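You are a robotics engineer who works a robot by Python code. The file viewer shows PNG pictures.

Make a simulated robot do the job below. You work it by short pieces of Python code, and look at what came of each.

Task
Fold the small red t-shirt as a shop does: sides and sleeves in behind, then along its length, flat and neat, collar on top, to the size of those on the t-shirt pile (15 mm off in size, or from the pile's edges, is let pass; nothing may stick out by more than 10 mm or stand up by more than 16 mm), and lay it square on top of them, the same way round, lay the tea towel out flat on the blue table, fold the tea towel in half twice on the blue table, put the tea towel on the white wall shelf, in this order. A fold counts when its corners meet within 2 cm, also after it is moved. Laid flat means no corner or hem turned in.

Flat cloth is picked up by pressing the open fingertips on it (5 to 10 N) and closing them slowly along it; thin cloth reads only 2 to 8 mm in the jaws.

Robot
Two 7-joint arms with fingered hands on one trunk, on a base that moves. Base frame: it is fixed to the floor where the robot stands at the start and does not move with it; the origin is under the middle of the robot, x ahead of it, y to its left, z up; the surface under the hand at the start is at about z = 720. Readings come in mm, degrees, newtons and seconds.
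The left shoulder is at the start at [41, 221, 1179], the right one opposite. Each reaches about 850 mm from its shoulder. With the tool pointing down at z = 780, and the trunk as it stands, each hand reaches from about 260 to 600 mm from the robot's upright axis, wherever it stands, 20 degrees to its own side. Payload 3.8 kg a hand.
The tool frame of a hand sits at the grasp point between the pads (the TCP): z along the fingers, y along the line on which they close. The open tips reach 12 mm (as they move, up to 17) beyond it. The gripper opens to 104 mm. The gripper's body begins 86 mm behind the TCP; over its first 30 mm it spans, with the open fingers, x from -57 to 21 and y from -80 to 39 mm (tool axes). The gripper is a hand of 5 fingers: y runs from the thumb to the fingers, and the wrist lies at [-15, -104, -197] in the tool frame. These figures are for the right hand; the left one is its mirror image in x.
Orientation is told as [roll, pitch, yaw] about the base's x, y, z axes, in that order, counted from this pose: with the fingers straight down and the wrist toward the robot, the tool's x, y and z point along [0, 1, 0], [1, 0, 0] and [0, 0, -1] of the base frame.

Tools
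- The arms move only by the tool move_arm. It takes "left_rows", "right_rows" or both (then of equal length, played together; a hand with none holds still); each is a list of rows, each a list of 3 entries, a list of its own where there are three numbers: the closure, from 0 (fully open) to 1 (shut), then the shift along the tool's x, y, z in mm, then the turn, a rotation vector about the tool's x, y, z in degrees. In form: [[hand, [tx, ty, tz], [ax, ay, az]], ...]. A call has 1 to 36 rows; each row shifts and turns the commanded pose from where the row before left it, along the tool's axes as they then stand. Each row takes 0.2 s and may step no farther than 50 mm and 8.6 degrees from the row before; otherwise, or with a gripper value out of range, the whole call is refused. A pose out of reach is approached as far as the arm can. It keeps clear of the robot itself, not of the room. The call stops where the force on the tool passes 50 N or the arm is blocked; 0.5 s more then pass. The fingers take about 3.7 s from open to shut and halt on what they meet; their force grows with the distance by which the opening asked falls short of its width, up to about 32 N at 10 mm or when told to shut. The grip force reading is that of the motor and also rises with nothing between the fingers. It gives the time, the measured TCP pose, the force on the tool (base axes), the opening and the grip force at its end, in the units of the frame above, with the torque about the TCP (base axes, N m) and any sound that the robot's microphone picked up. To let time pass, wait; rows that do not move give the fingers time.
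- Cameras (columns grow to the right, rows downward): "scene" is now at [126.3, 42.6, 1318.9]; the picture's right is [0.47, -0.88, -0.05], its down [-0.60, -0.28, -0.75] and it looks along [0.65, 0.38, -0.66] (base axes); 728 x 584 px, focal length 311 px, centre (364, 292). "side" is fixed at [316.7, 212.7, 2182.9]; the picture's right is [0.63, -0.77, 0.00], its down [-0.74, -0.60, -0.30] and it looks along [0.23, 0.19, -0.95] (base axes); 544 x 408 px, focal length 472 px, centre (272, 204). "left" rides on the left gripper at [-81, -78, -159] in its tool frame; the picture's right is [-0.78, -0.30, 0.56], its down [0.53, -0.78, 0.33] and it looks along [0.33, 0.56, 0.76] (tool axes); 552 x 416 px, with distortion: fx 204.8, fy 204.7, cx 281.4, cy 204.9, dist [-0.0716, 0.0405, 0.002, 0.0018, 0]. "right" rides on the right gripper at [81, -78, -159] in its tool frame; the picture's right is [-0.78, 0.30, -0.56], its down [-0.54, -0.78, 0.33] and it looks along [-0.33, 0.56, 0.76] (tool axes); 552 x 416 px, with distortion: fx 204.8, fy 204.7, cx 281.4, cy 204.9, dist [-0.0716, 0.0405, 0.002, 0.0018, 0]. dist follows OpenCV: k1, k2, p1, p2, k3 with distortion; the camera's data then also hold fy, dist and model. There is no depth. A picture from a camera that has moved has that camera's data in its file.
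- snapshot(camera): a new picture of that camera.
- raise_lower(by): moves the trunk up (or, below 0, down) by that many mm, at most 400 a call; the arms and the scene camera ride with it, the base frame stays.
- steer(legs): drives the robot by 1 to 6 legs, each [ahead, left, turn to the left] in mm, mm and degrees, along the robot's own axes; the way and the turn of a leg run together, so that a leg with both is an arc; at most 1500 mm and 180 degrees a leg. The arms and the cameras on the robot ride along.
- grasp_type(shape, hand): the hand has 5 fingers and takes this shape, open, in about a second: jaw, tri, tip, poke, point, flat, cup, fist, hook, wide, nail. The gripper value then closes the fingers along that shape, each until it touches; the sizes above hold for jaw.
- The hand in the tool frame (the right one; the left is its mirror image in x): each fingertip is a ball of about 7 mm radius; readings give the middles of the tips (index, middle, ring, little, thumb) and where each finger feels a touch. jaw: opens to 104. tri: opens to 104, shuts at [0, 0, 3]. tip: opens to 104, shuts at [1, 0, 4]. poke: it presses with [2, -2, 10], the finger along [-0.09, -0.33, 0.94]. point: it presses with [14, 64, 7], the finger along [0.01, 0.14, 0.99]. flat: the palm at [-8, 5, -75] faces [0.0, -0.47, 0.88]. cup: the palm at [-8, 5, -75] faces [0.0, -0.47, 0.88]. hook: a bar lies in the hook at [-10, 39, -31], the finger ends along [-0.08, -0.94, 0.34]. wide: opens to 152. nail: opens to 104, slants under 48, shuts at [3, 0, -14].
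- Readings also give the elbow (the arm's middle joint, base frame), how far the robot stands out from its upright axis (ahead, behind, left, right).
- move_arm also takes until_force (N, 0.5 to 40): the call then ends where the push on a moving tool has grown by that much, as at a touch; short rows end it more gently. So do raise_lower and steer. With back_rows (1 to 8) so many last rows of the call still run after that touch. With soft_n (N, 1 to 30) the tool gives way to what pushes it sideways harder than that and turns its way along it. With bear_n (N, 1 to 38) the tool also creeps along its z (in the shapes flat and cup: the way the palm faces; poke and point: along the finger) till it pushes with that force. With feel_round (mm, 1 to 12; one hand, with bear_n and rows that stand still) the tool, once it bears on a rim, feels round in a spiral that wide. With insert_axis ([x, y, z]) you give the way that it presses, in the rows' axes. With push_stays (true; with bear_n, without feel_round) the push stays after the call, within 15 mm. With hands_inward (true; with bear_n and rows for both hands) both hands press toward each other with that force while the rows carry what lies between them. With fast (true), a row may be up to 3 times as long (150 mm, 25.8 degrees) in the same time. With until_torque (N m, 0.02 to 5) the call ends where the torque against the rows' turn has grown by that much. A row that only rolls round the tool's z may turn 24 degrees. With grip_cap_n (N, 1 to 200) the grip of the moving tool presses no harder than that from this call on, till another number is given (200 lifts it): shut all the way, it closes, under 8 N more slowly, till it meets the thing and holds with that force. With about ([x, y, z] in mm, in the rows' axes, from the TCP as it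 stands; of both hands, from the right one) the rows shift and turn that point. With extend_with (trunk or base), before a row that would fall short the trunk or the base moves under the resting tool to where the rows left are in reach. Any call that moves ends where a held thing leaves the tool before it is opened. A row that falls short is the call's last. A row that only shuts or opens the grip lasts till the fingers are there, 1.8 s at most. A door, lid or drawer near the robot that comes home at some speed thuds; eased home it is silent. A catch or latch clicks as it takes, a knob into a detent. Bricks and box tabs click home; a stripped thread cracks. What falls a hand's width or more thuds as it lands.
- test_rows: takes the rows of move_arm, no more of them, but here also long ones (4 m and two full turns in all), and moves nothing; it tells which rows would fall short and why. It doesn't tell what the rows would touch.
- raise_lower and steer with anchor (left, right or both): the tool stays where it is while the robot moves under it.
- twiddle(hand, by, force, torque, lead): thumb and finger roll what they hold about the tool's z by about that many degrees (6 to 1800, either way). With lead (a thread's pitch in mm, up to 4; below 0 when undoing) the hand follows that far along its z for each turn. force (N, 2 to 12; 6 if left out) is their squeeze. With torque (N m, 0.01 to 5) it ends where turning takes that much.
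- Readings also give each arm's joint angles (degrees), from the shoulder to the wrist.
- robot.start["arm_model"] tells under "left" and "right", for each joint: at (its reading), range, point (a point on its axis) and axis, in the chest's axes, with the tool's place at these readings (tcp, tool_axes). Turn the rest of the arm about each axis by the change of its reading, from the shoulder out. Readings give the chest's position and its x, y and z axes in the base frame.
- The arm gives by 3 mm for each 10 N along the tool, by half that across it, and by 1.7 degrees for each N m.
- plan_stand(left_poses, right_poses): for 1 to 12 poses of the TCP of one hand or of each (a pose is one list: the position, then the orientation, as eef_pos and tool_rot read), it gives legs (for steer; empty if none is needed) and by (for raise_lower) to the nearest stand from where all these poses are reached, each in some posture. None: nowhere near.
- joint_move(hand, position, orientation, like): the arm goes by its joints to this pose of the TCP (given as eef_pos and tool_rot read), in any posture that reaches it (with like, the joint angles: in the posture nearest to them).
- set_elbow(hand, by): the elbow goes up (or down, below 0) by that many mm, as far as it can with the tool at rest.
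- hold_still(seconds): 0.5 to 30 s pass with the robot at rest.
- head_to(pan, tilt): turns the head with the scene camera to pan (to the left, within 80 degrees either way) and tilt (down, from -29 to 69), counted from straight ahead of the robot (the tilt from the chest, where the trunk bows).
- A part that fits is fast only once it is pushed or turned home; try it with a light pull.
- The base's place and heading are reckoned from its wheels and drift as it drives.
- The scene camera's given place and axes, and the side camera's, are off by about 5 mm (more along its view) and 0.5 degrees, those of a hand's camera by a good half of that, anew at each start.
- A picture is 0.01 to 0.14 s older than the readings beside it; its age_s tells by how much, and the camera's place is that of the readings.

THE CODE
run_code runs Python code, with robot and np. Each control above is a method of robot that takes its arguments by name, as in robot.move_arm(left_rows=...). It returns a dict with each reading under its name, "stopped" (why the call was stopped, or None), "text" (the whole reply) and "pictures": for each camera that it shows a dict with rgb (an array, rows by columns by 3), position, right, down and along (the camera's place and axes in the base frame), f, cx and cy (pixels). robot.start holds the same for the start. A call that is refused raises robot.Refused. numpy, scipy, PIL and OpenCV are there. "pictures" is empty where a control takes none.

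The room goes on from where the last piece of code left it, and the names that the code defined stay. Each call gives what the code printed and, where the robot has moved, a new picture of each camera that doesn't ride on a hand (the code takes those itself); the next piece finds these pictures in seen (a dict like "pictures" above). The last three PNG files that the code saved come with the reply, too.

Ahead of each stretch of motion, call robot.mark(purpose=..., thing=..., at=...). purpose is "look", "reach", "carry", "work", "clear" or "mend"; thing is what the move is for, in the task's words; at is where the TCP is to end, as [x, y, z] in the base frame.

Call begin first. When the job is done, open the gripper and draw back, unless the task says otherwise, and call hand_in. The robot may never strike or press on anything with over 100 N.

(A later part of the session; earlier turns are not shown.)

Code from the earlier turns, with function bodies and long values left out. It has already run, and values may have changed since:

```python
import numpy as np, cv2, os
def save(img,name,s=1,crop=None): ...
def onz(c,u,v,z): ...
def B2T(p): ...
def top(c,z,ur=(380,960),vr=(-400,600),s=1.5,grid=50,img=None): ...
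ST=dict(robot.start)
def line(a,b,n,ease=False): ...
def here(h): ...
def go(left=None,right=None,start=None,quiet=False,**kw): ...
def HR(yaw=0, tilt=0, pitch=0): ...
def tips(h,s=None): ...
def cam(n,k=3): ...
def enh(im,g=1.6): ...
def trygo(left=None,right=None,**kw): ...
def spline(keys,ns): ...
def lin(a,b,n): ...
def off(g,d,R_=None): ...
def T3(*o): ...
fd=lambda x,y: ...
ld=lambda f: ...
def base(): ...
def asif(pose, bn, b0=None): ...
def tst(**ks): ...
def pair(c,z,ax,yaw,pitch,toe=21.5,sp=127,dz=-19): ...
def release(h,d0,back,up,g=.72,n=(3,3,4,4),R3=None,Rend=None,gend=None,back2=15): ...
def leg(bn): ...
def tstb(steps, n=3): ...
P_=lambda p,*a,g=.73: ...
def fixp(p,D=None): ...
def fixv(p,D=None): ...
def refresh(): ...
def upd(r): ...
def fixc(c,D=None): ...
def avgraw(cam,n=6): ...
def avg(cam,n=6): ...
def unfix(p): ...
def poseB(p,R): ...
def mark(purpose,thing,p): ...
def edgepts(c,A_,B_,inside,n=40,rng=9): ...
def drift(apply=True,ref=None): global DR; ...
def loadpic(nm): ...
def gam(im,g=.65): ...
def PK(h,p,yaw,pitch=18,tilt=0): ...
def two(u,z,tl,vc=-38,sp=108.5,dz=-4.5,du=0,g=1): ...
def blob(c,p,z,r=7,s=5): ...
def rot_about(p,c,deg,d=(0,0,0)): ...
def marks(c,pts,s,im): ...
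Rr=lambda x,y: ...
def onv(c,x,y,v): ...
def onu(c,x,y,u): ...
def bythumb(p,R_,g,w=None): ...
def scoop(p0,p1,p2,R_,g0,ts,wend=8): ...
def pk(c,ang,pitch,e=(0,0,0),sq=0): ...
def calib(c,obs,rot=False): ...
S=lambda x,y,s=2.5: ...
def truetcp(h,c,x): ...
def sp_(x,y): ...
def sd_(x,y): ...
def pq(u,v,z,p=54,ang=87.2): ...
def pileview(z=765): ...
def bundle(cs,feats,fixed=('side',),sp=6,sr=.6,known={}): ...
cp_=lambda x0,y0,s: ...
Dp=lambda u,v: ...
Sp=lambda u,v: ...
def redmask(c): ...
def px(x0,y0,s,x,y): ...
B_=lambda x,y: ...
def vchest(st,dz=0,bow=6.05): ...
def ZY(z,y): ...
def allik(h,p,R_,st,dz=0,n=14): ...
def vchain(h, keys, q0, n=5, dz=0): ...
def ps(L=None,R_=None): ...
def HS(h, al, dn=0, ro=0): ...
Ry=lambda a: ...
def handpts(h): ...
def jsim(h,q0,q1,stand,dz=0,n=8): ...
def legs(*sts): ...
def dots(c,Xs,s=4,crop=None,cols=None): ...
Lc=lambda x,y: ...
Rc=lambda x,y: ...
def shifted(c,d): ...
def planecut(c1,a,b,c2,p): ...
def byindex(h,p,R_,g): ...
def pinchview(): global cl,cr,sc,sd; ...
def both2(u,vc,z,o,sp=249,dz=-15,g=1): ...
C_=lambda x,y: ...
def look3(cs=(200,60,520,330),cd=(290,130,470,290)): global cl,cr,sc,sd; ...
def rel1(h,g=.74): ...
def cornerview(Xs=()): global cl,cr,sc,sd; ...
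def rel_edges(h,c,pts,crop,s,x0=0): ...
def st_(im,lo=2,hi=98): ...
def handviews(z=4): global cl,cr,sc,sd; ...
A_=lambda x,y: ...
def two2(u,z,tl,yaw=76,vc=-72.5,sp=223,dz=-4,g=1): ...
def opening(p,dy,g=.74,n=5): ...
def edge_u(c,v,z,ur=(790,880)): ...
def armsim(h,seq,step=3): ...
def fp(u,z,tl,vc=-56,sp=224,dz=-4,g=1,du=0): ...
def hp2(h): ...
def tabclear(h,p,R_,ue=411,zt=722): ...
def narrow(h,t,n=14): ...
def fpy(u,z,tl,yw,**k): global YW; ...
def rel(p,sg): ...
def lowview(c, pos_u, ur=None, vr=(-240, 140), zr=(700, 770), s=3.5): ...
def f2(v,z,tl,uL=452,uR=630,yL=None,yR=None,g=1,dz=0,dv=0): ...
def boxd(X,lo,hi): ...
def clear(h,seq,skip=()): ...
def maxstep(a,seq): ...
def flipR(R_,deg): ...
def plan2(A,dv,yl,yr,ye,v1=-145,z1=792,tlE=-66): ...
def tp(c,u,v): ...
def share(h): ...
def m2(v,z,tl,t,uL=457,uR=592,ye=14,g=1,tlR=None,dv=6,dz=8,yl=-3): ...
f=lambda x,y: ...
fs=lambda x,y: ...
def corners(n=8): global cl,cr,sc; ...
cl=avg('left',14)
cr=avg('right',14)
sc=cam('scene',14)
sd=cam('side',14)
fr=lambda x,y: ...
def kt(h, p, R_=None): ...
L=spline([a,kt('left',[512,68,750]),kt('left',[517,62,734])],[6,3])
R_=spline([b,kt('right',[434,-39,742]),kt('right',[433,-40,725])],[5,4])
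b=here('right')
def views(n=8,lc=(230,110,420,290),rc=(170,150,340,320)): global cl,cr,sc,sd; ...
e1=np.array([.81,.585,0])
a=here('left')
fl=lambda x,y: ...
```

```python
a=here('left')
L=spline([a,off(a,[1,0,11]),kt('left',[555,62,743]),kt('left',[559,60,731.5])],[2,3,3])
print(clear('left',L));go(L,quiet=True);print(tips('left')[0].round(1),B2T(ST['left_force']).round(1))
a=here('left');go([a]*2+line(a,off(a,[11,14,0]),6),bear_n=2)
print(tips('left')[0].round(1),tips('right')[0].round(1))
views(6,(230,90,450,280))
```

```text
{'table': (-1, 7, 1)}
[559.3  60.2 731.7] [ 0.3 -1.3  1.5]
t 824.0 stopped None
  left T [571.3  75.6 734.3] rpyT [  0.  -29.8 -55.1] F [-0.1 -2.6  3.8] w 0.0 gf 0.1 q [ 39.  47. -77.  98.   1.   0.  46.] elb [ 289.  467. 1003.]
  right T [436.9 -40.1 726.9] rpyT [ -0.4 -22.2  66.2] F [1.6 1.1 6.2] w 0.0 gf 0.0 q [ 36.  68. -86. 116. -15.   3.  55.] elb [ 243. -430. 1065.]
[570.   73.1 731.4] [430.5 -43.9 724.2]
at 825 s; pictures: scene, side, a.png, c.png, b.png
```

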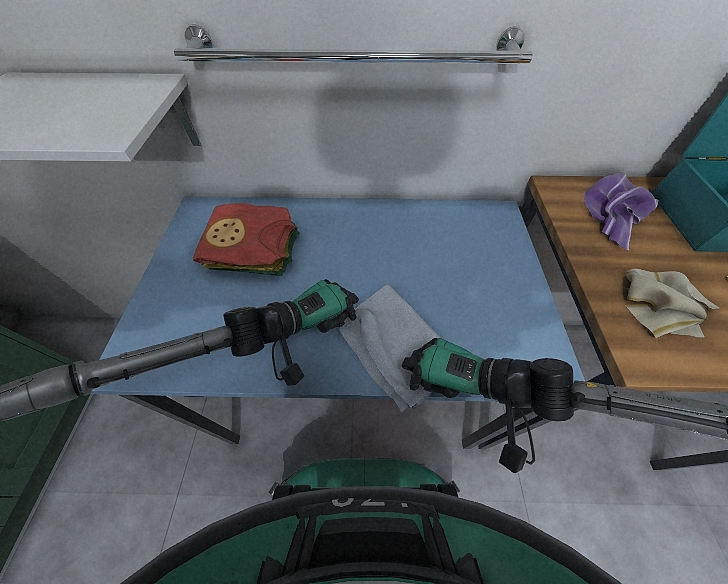

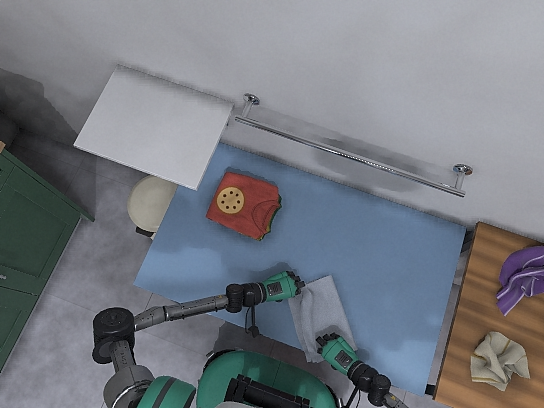

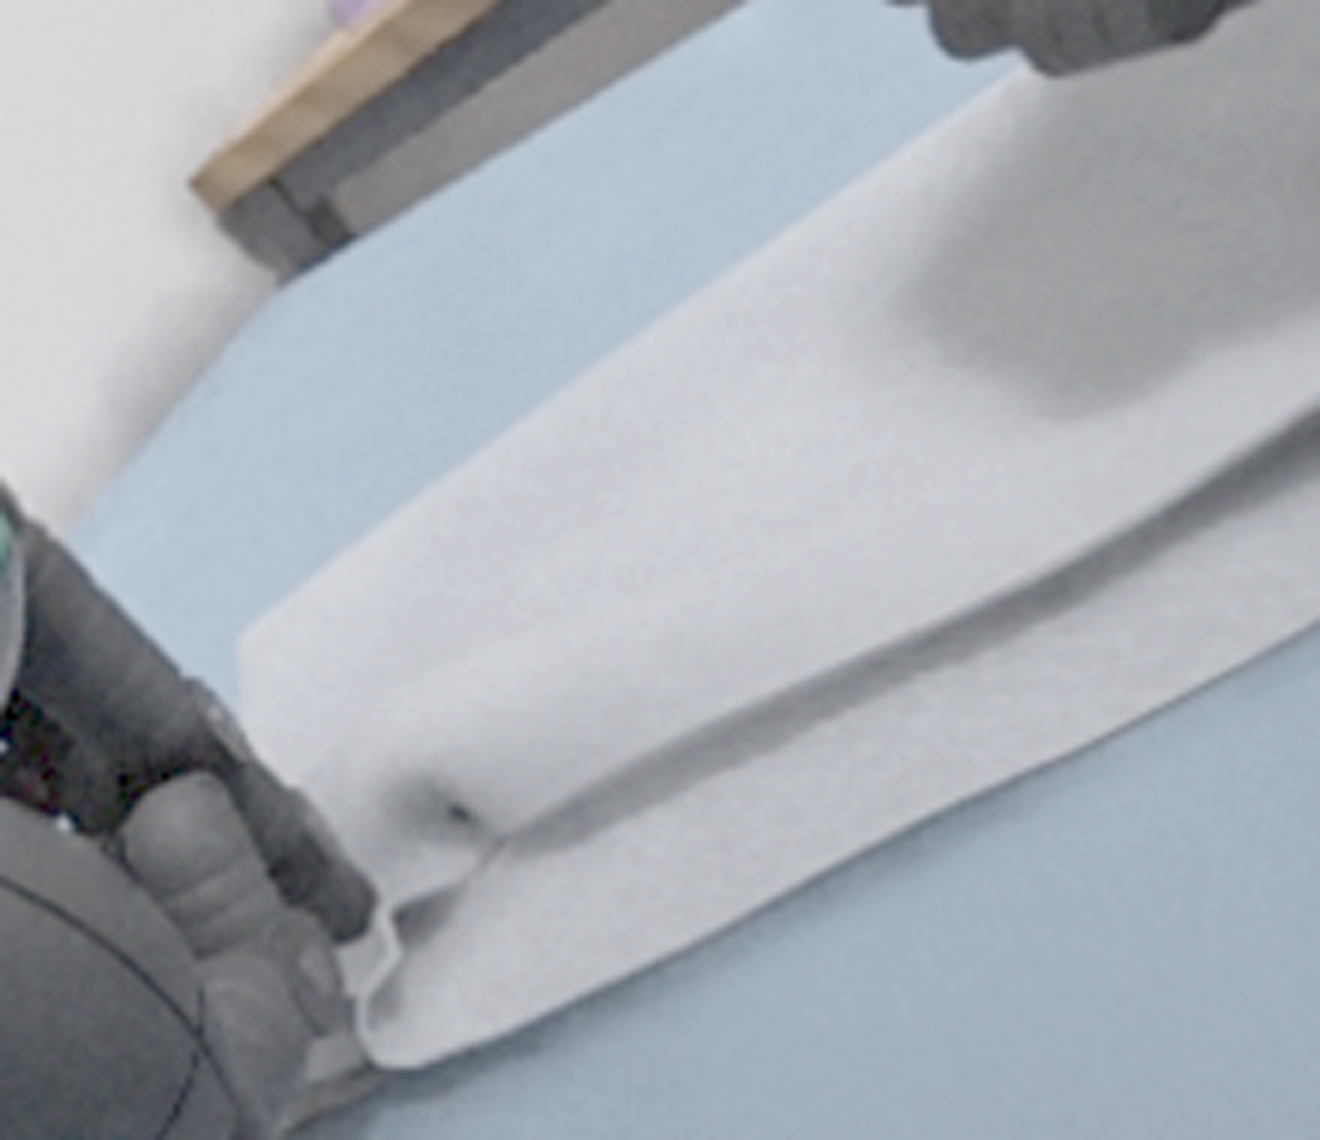

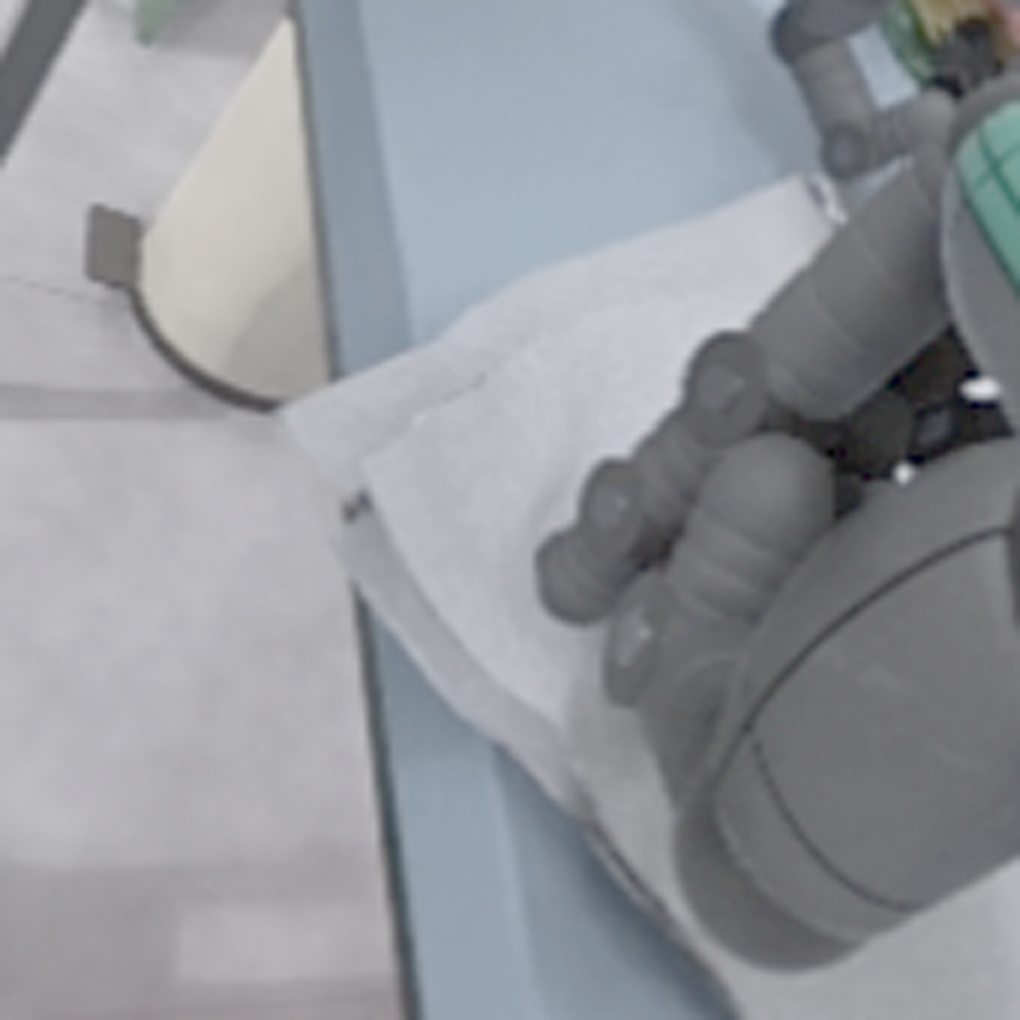

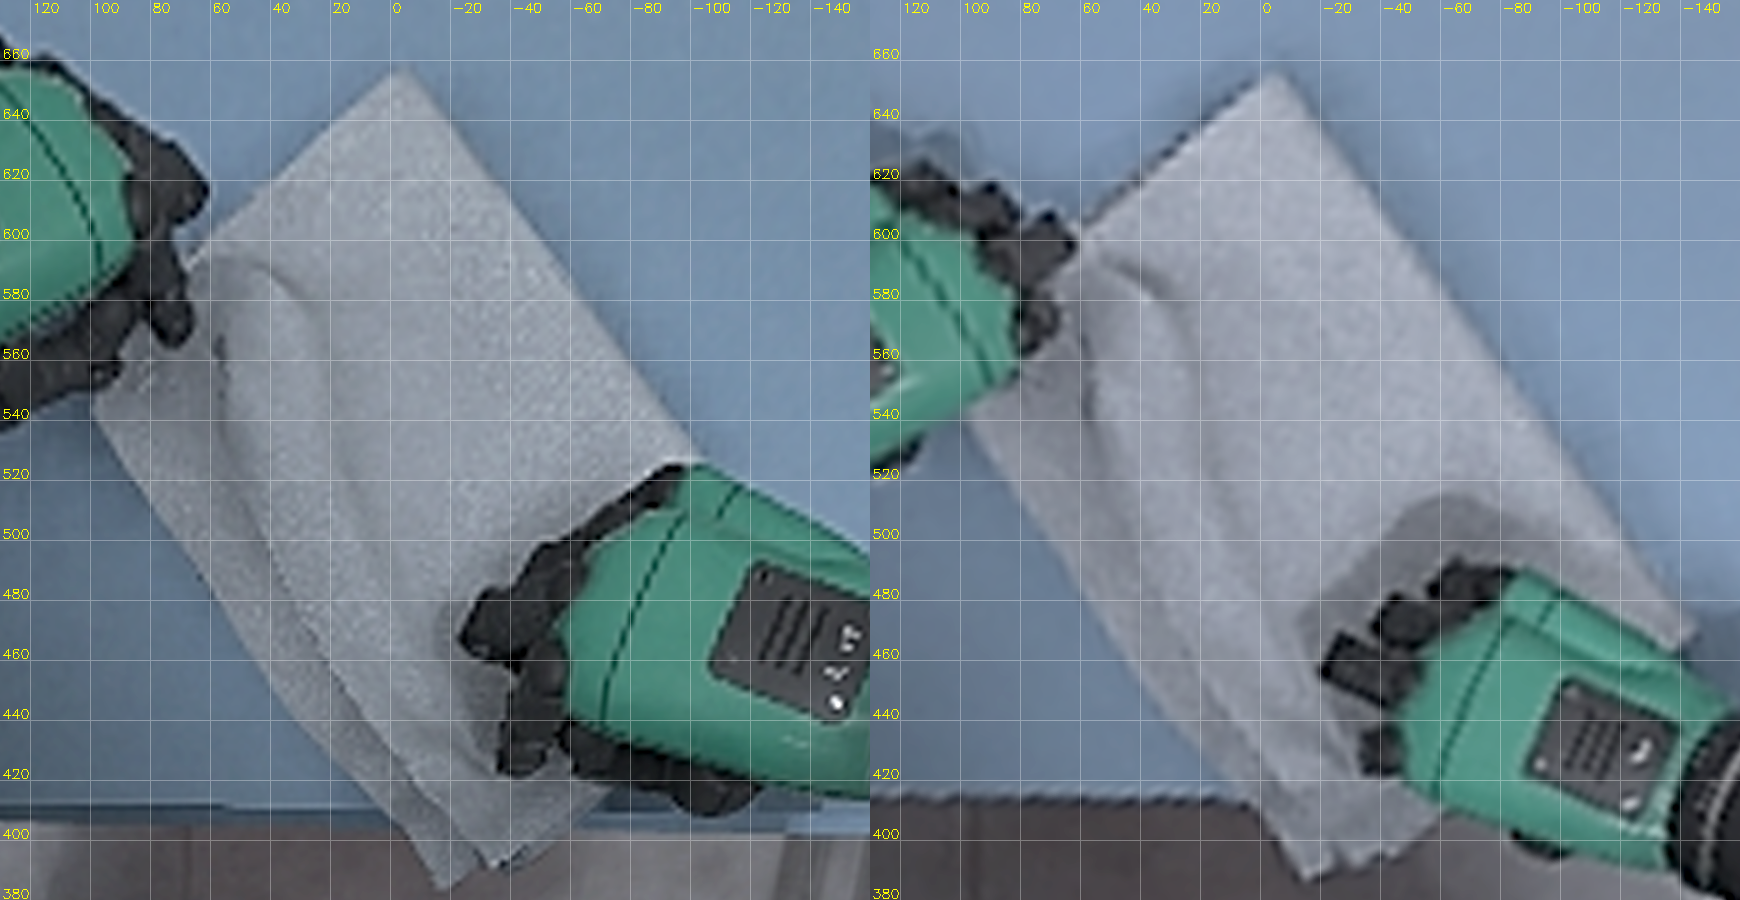

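```python
a=here('left')
go(spline([a,off(a,[0,1,14]),off(a,[-22,50,36])],[2,5]))
views(10,(230,90,450,280))
save(np.hstack([enh(top(c,728,(480,660),(-20,140),5,20),1.5) for c in (sc,sd)]),'c.png')
```

```text
t 826.6 stopped None
  left T [549.4 126.7 769. ] rpyT [  0.1 -29.7 -55.2] F [ 0.8 -1.   0.3] w 0.0 gf 0.1 q [ 39.  60. -77. 108.   3.   2.  46.] elb [ 262.  509. 1043.]
  right T [435.7 -40.3 726.9] rpyT [ -0.2 -22.1  66.1] F [-1.4  0.4  6.2] w 0.0 gf 0.0 q [ 36.  68. -86. 116. -15.   3.  55.] elb [ 243. -430. 1065.]
at 827 s; pictures: scene, side, a.png, b.png, c.png
```

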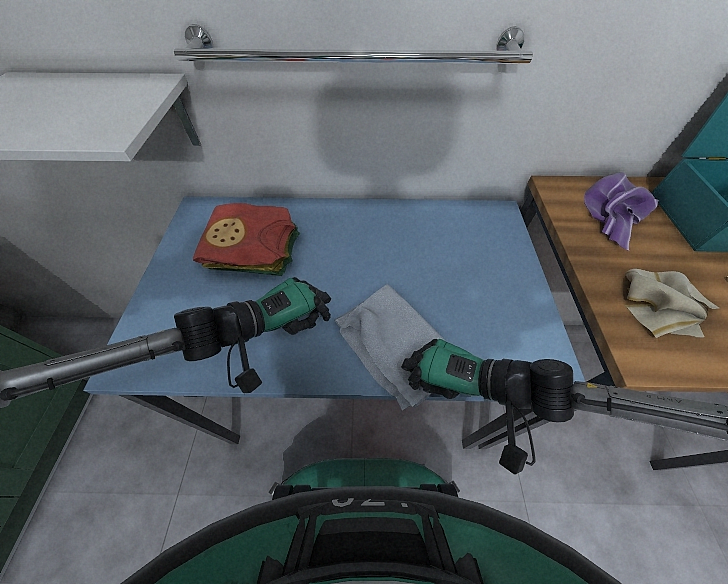

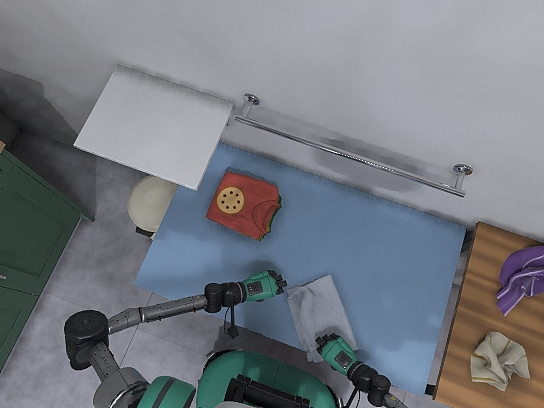

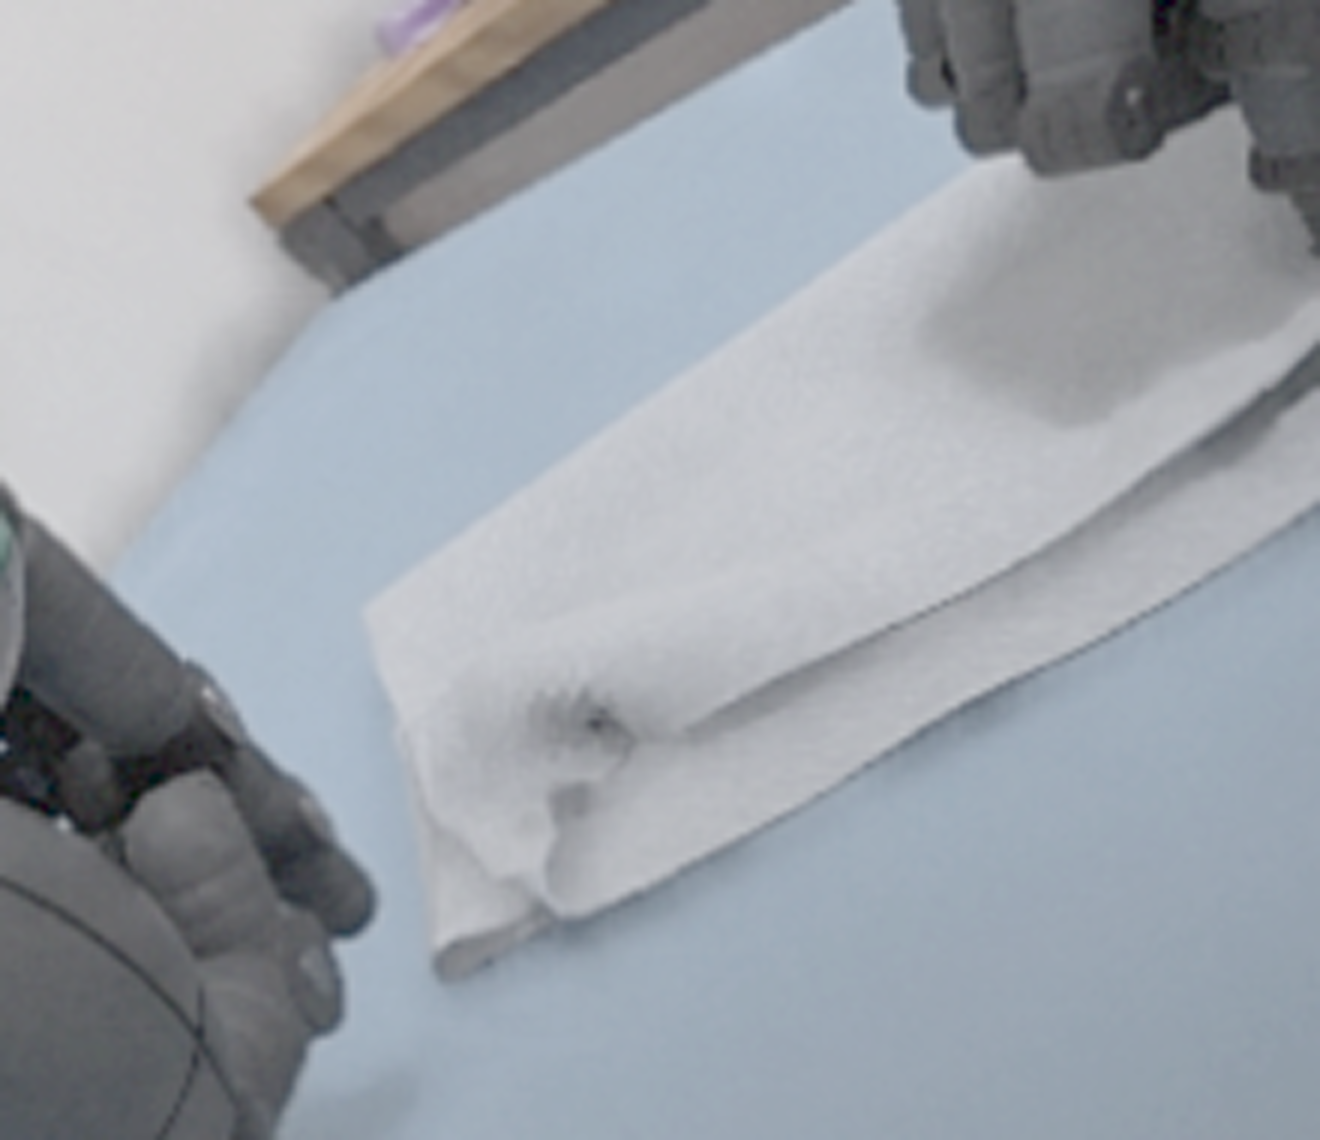

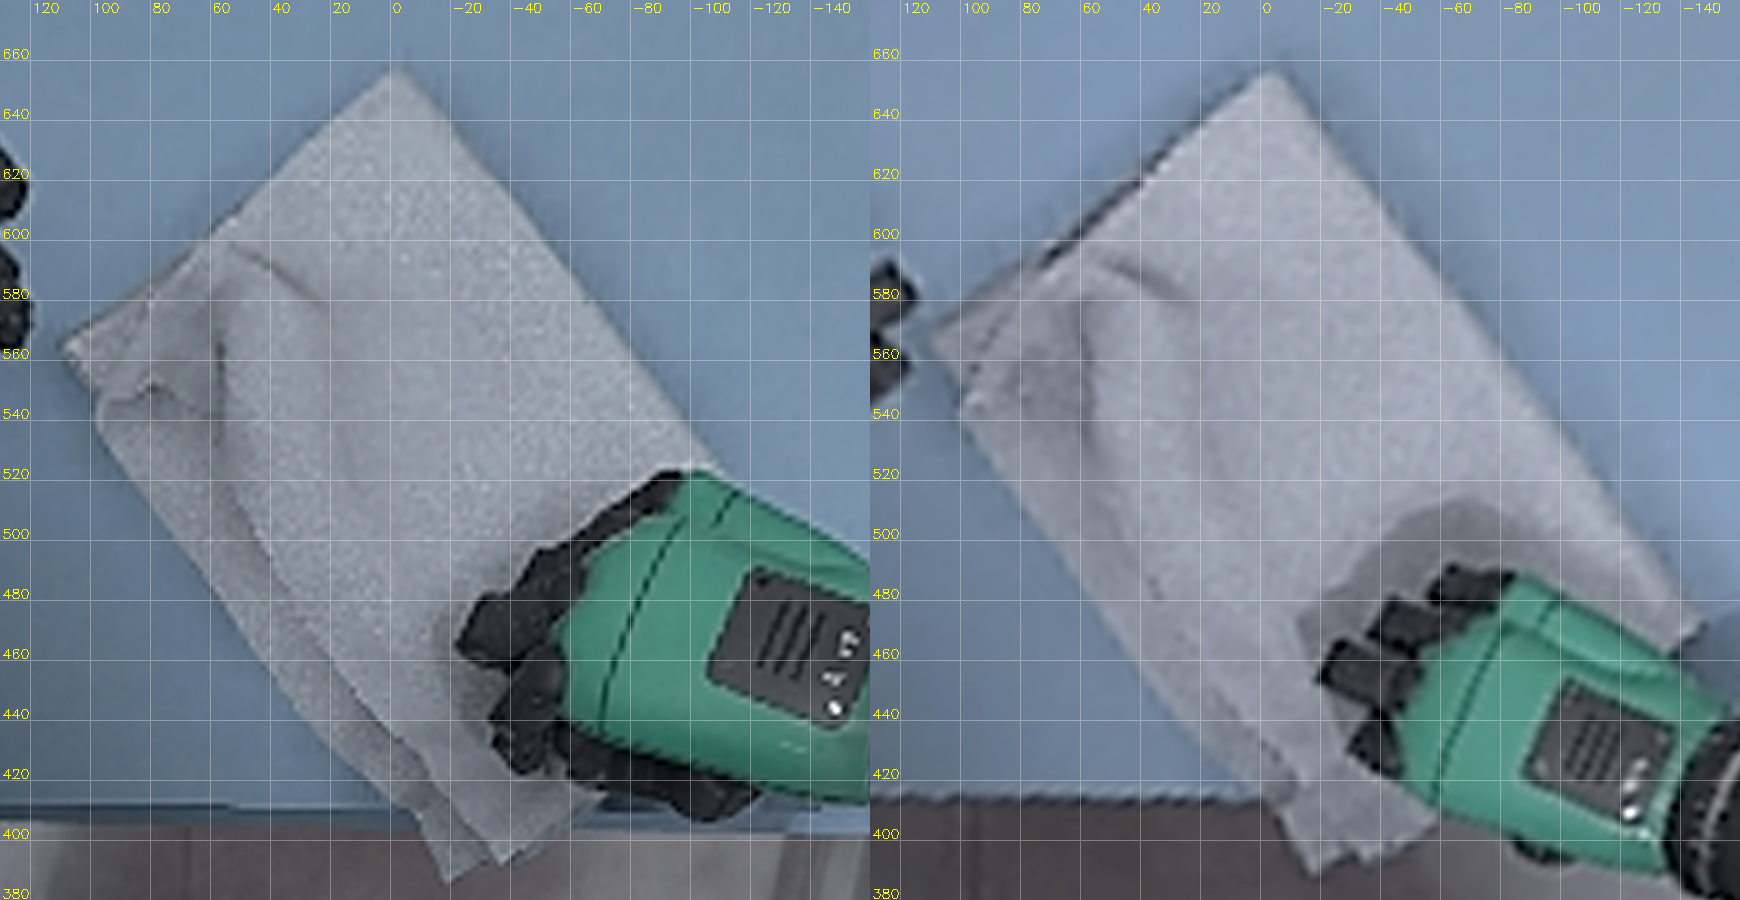

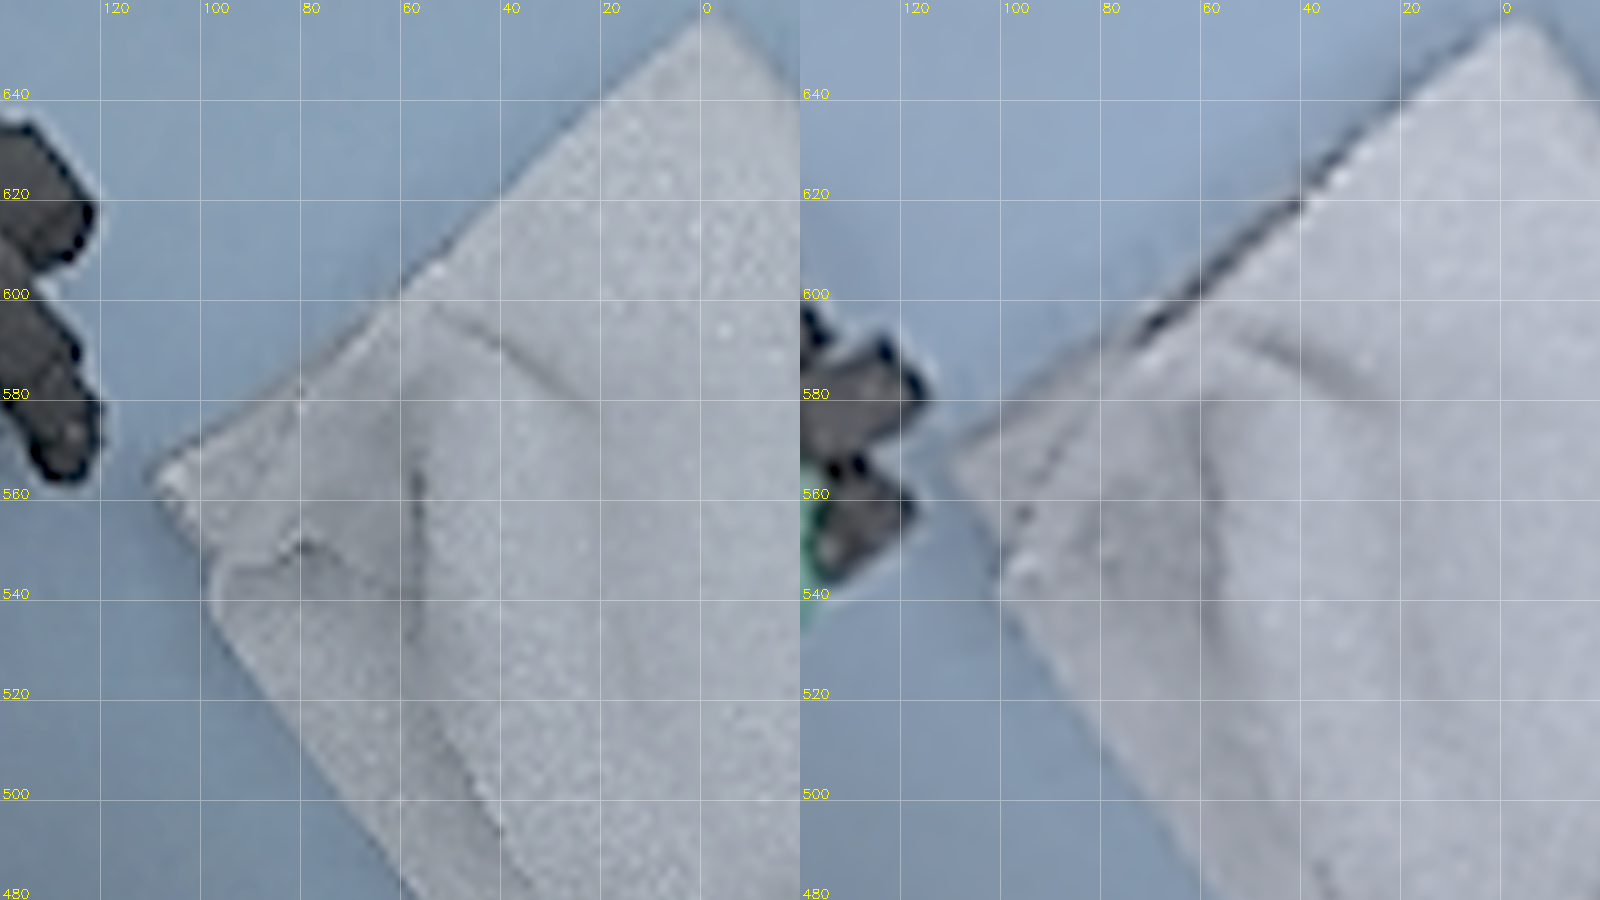

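```python
a=here('left');b=here('right')
RR_=HR(70,0,22);RL_=HR(-62,0,28)
R_=spline([b,off(b,[0,0,16]),PK('right',[500,-44,748],68,22),PK('right',[552,-42,738],70,22),PK('right',[554,-42,718],70,22)],[2,3,3,3])
L=spline([a,kt('left',[556,76,750],RL_),kt('left',[556,69,736],RL_)],[7,4])
print(clear('left',L),clear('right',R_),maxstep(a,L),maxstep(b,R_))
mark('work','tea towel: smooth the top layer outward',L[-1][0])
r=trygo(L,R_)
b=here('right');go(right=[b]*4,bear_n=5,push_stays=True)
print(tips('left')[0].round(1),tips('right')[0].round(1))
views(10,(230,90,470,280),(100,190,330,400))
```

```text
{'table': (2, 10, 1)} {'table': (-9, 10, 1)} (np.float64(9.3), np.float64(1.0)) (np.float64(30.2), np.float64(0.7))
t 829.3 stopped None
  left T [556.9  72.3 738.3] rpyT [  0.2 -28.3 -62.1] F [ 0.8 -0.6  0.3] w 0.0 gf 0.0 q [ 51.  48. -90.  98.   3.   4.  48.] elb [ 315.  471. 1030.]
  right T [561.4 -36.6 728.4] rpyT [  0.2 -22.1  70.2] F [-0.9 -0.5 11.6] w 0.0 gf 0.0 q [  66.   53. -106.   93.  -10.   17.   65.] elb [ 339. -386. 1078.]
t 830.6 stopped None
  left T [557.3  72.4 738.2] rpyT [  0.1 -28.3 -62.1] F [ 0.7 -0.7  0.4] w 0.0 gf 0.1 q [ 51.  48. -90.  98.   3.   4.  48.] elb [ 315.  471. 1030.]
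  right T [560.9 -37.1 729.3] rpyT [  0.2 -21.9  70.2] F [-0.5 -0.3  3.4] w 0.0 gf 0.1 q [  67.   53. -106.   94.  -10.   16.   65.] elb [ 339. -387. 1079.]
[556.3  69.  736.3] [558.8 -36.9 726.4]
at 831 s; pictures: scene, side, a.png, c.png, b.png
```

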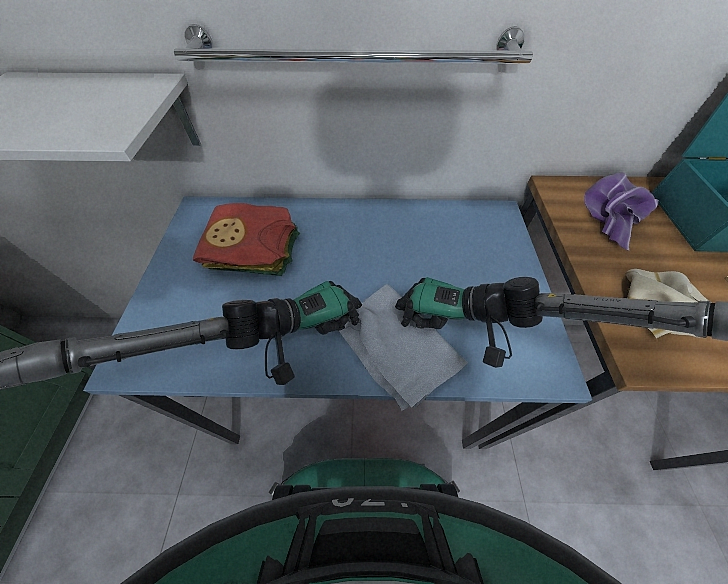

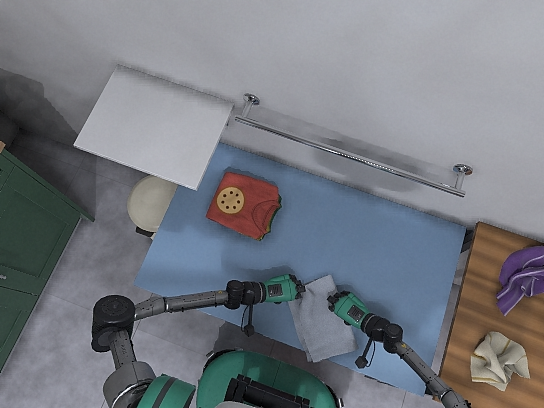

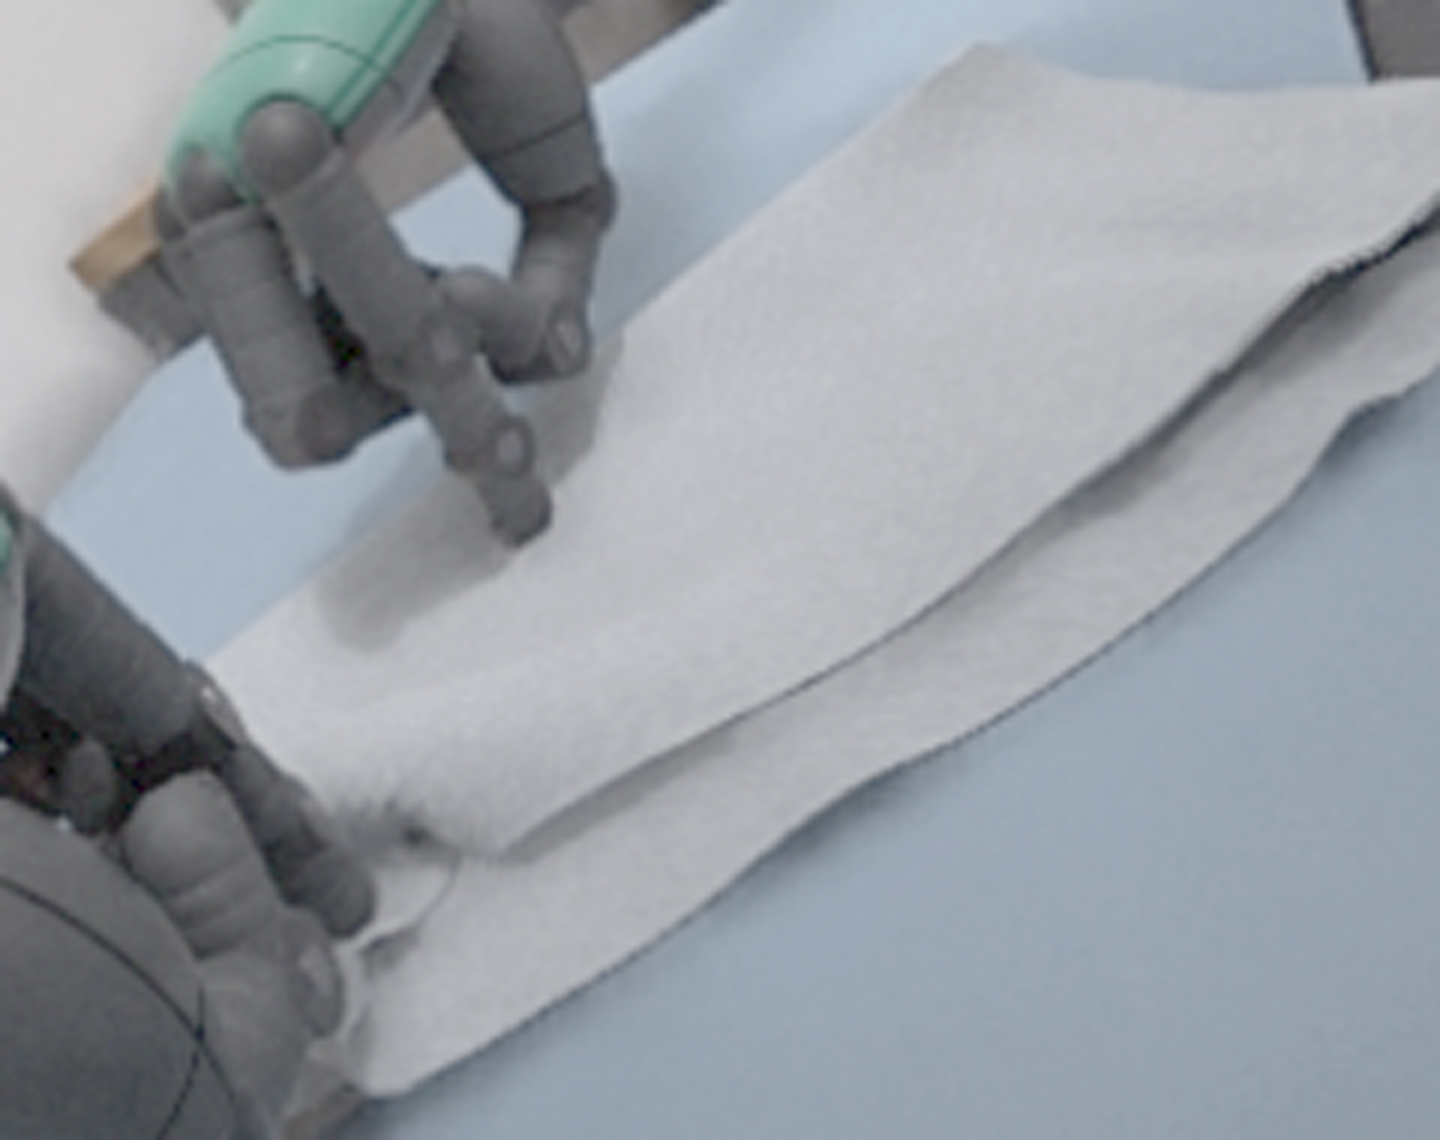

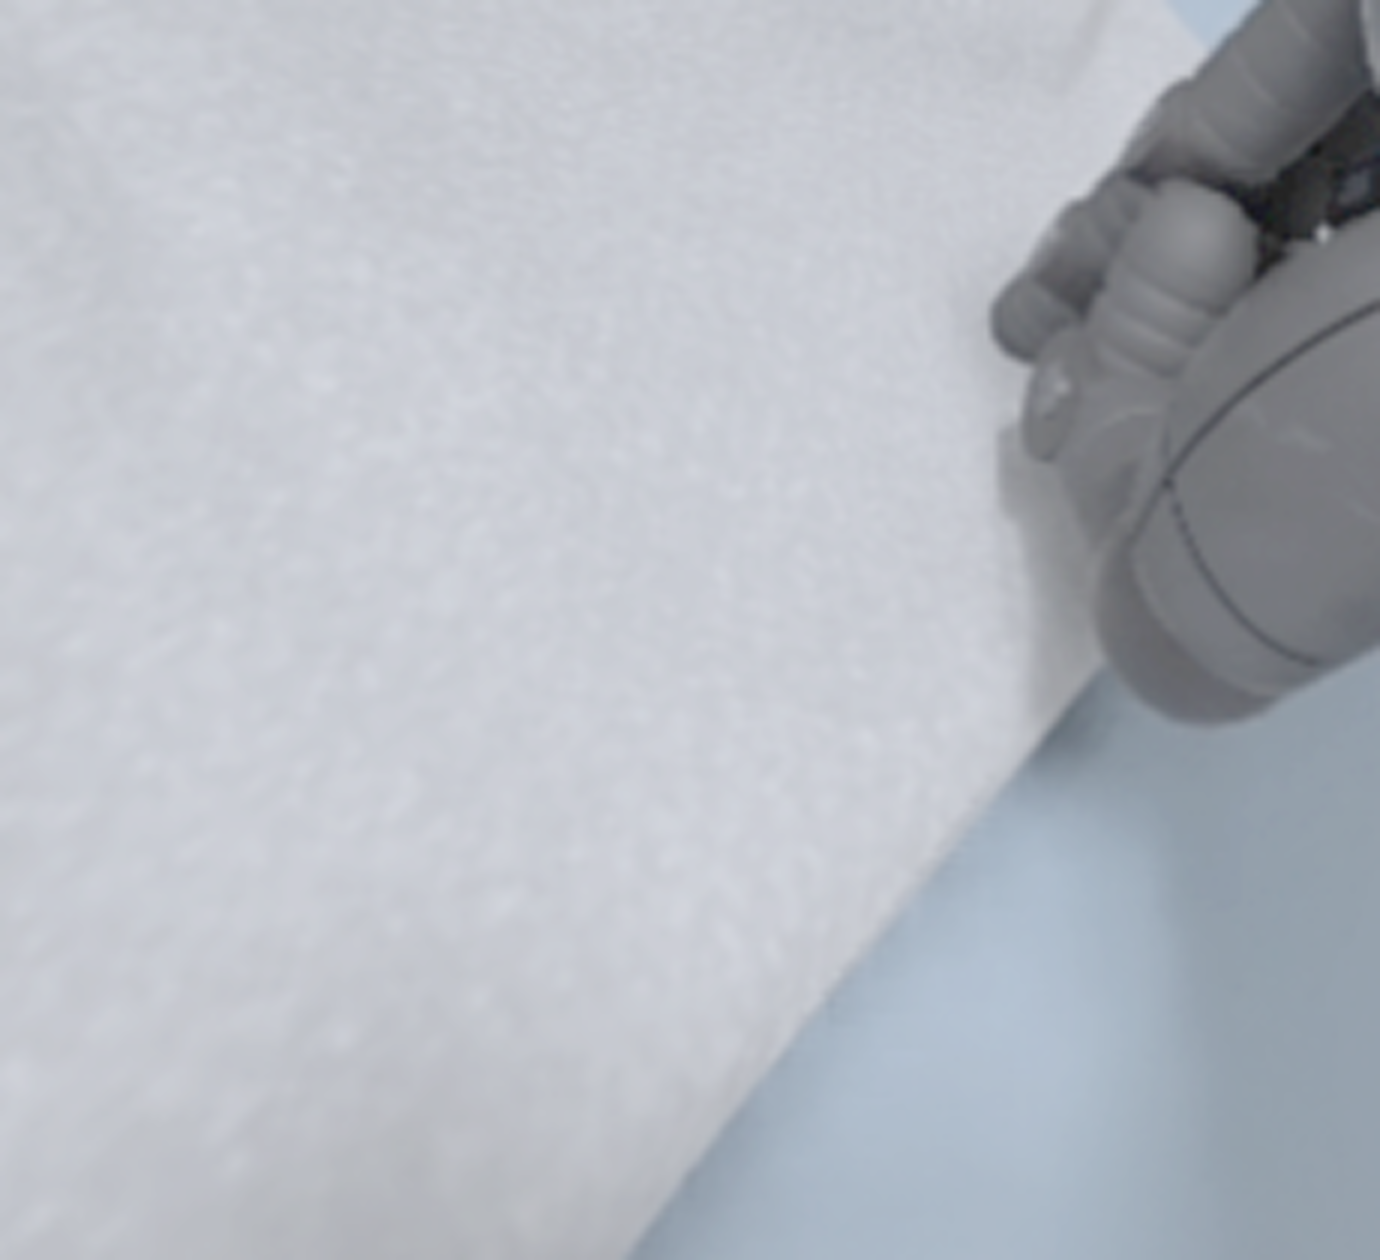

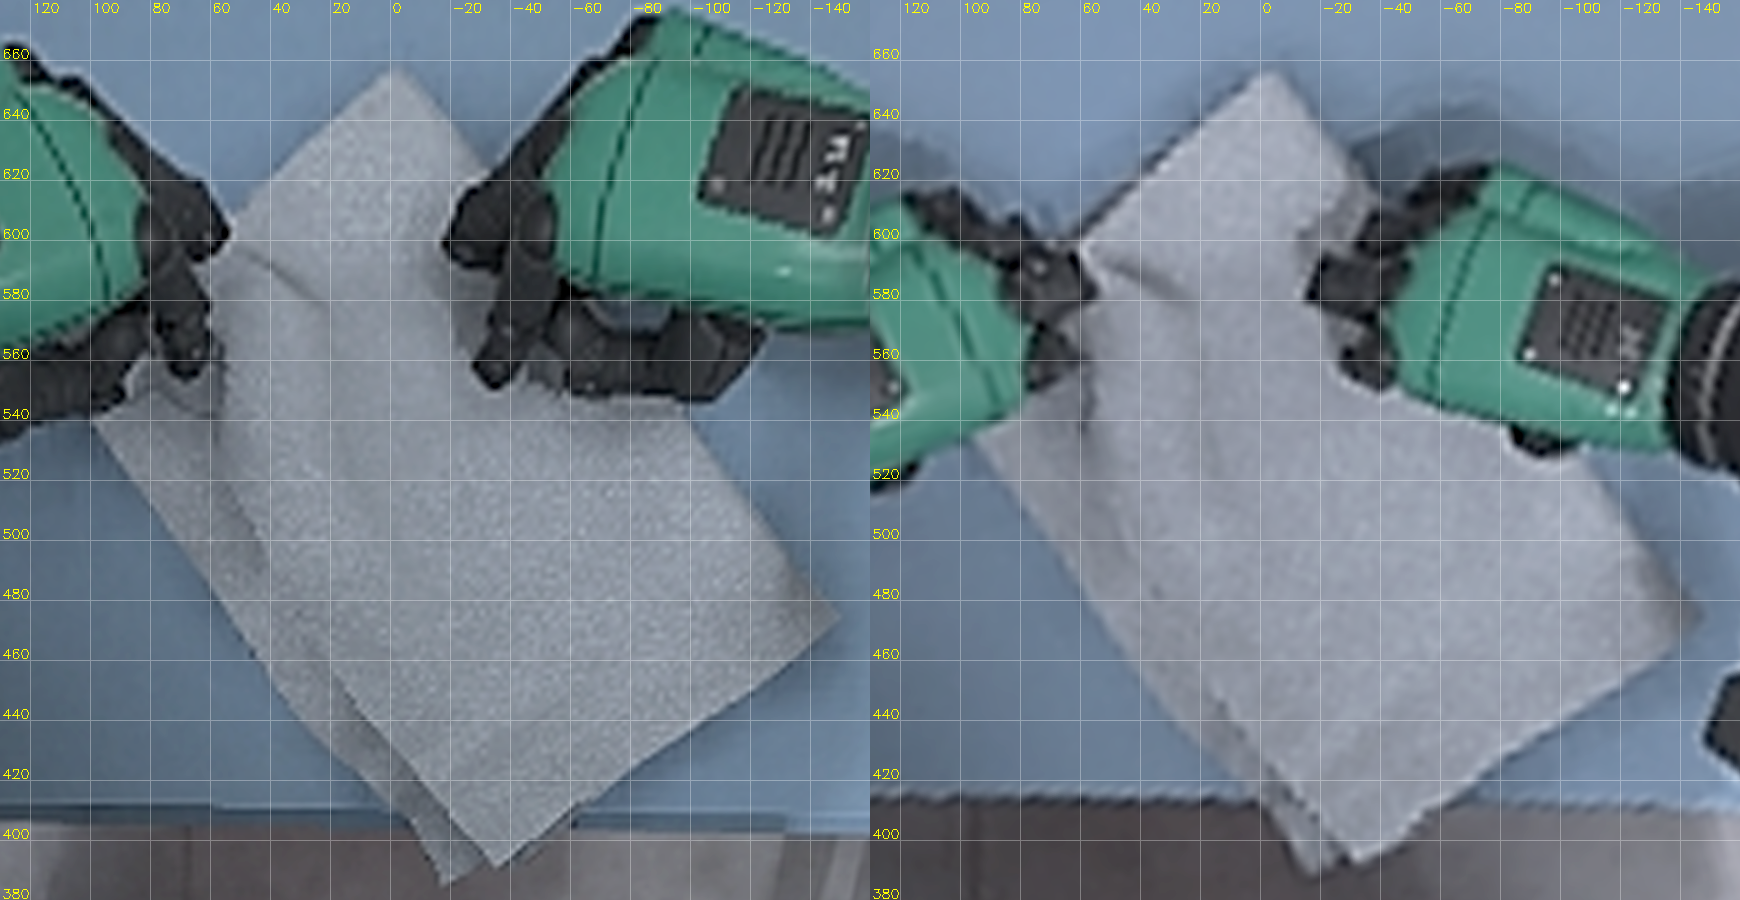

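```python
cr=avg('right',14)
save(gam(enh(cr['rgb'])),'a.png',2.5)
save(gam(enh(cr['rgb'][130:416,0:200])),'b.png',5)
print(B2T(cr['position']).round(0))
```

```text
[ 441. -135.  848.]
at 831 s; pictures: a.png, b.png
```

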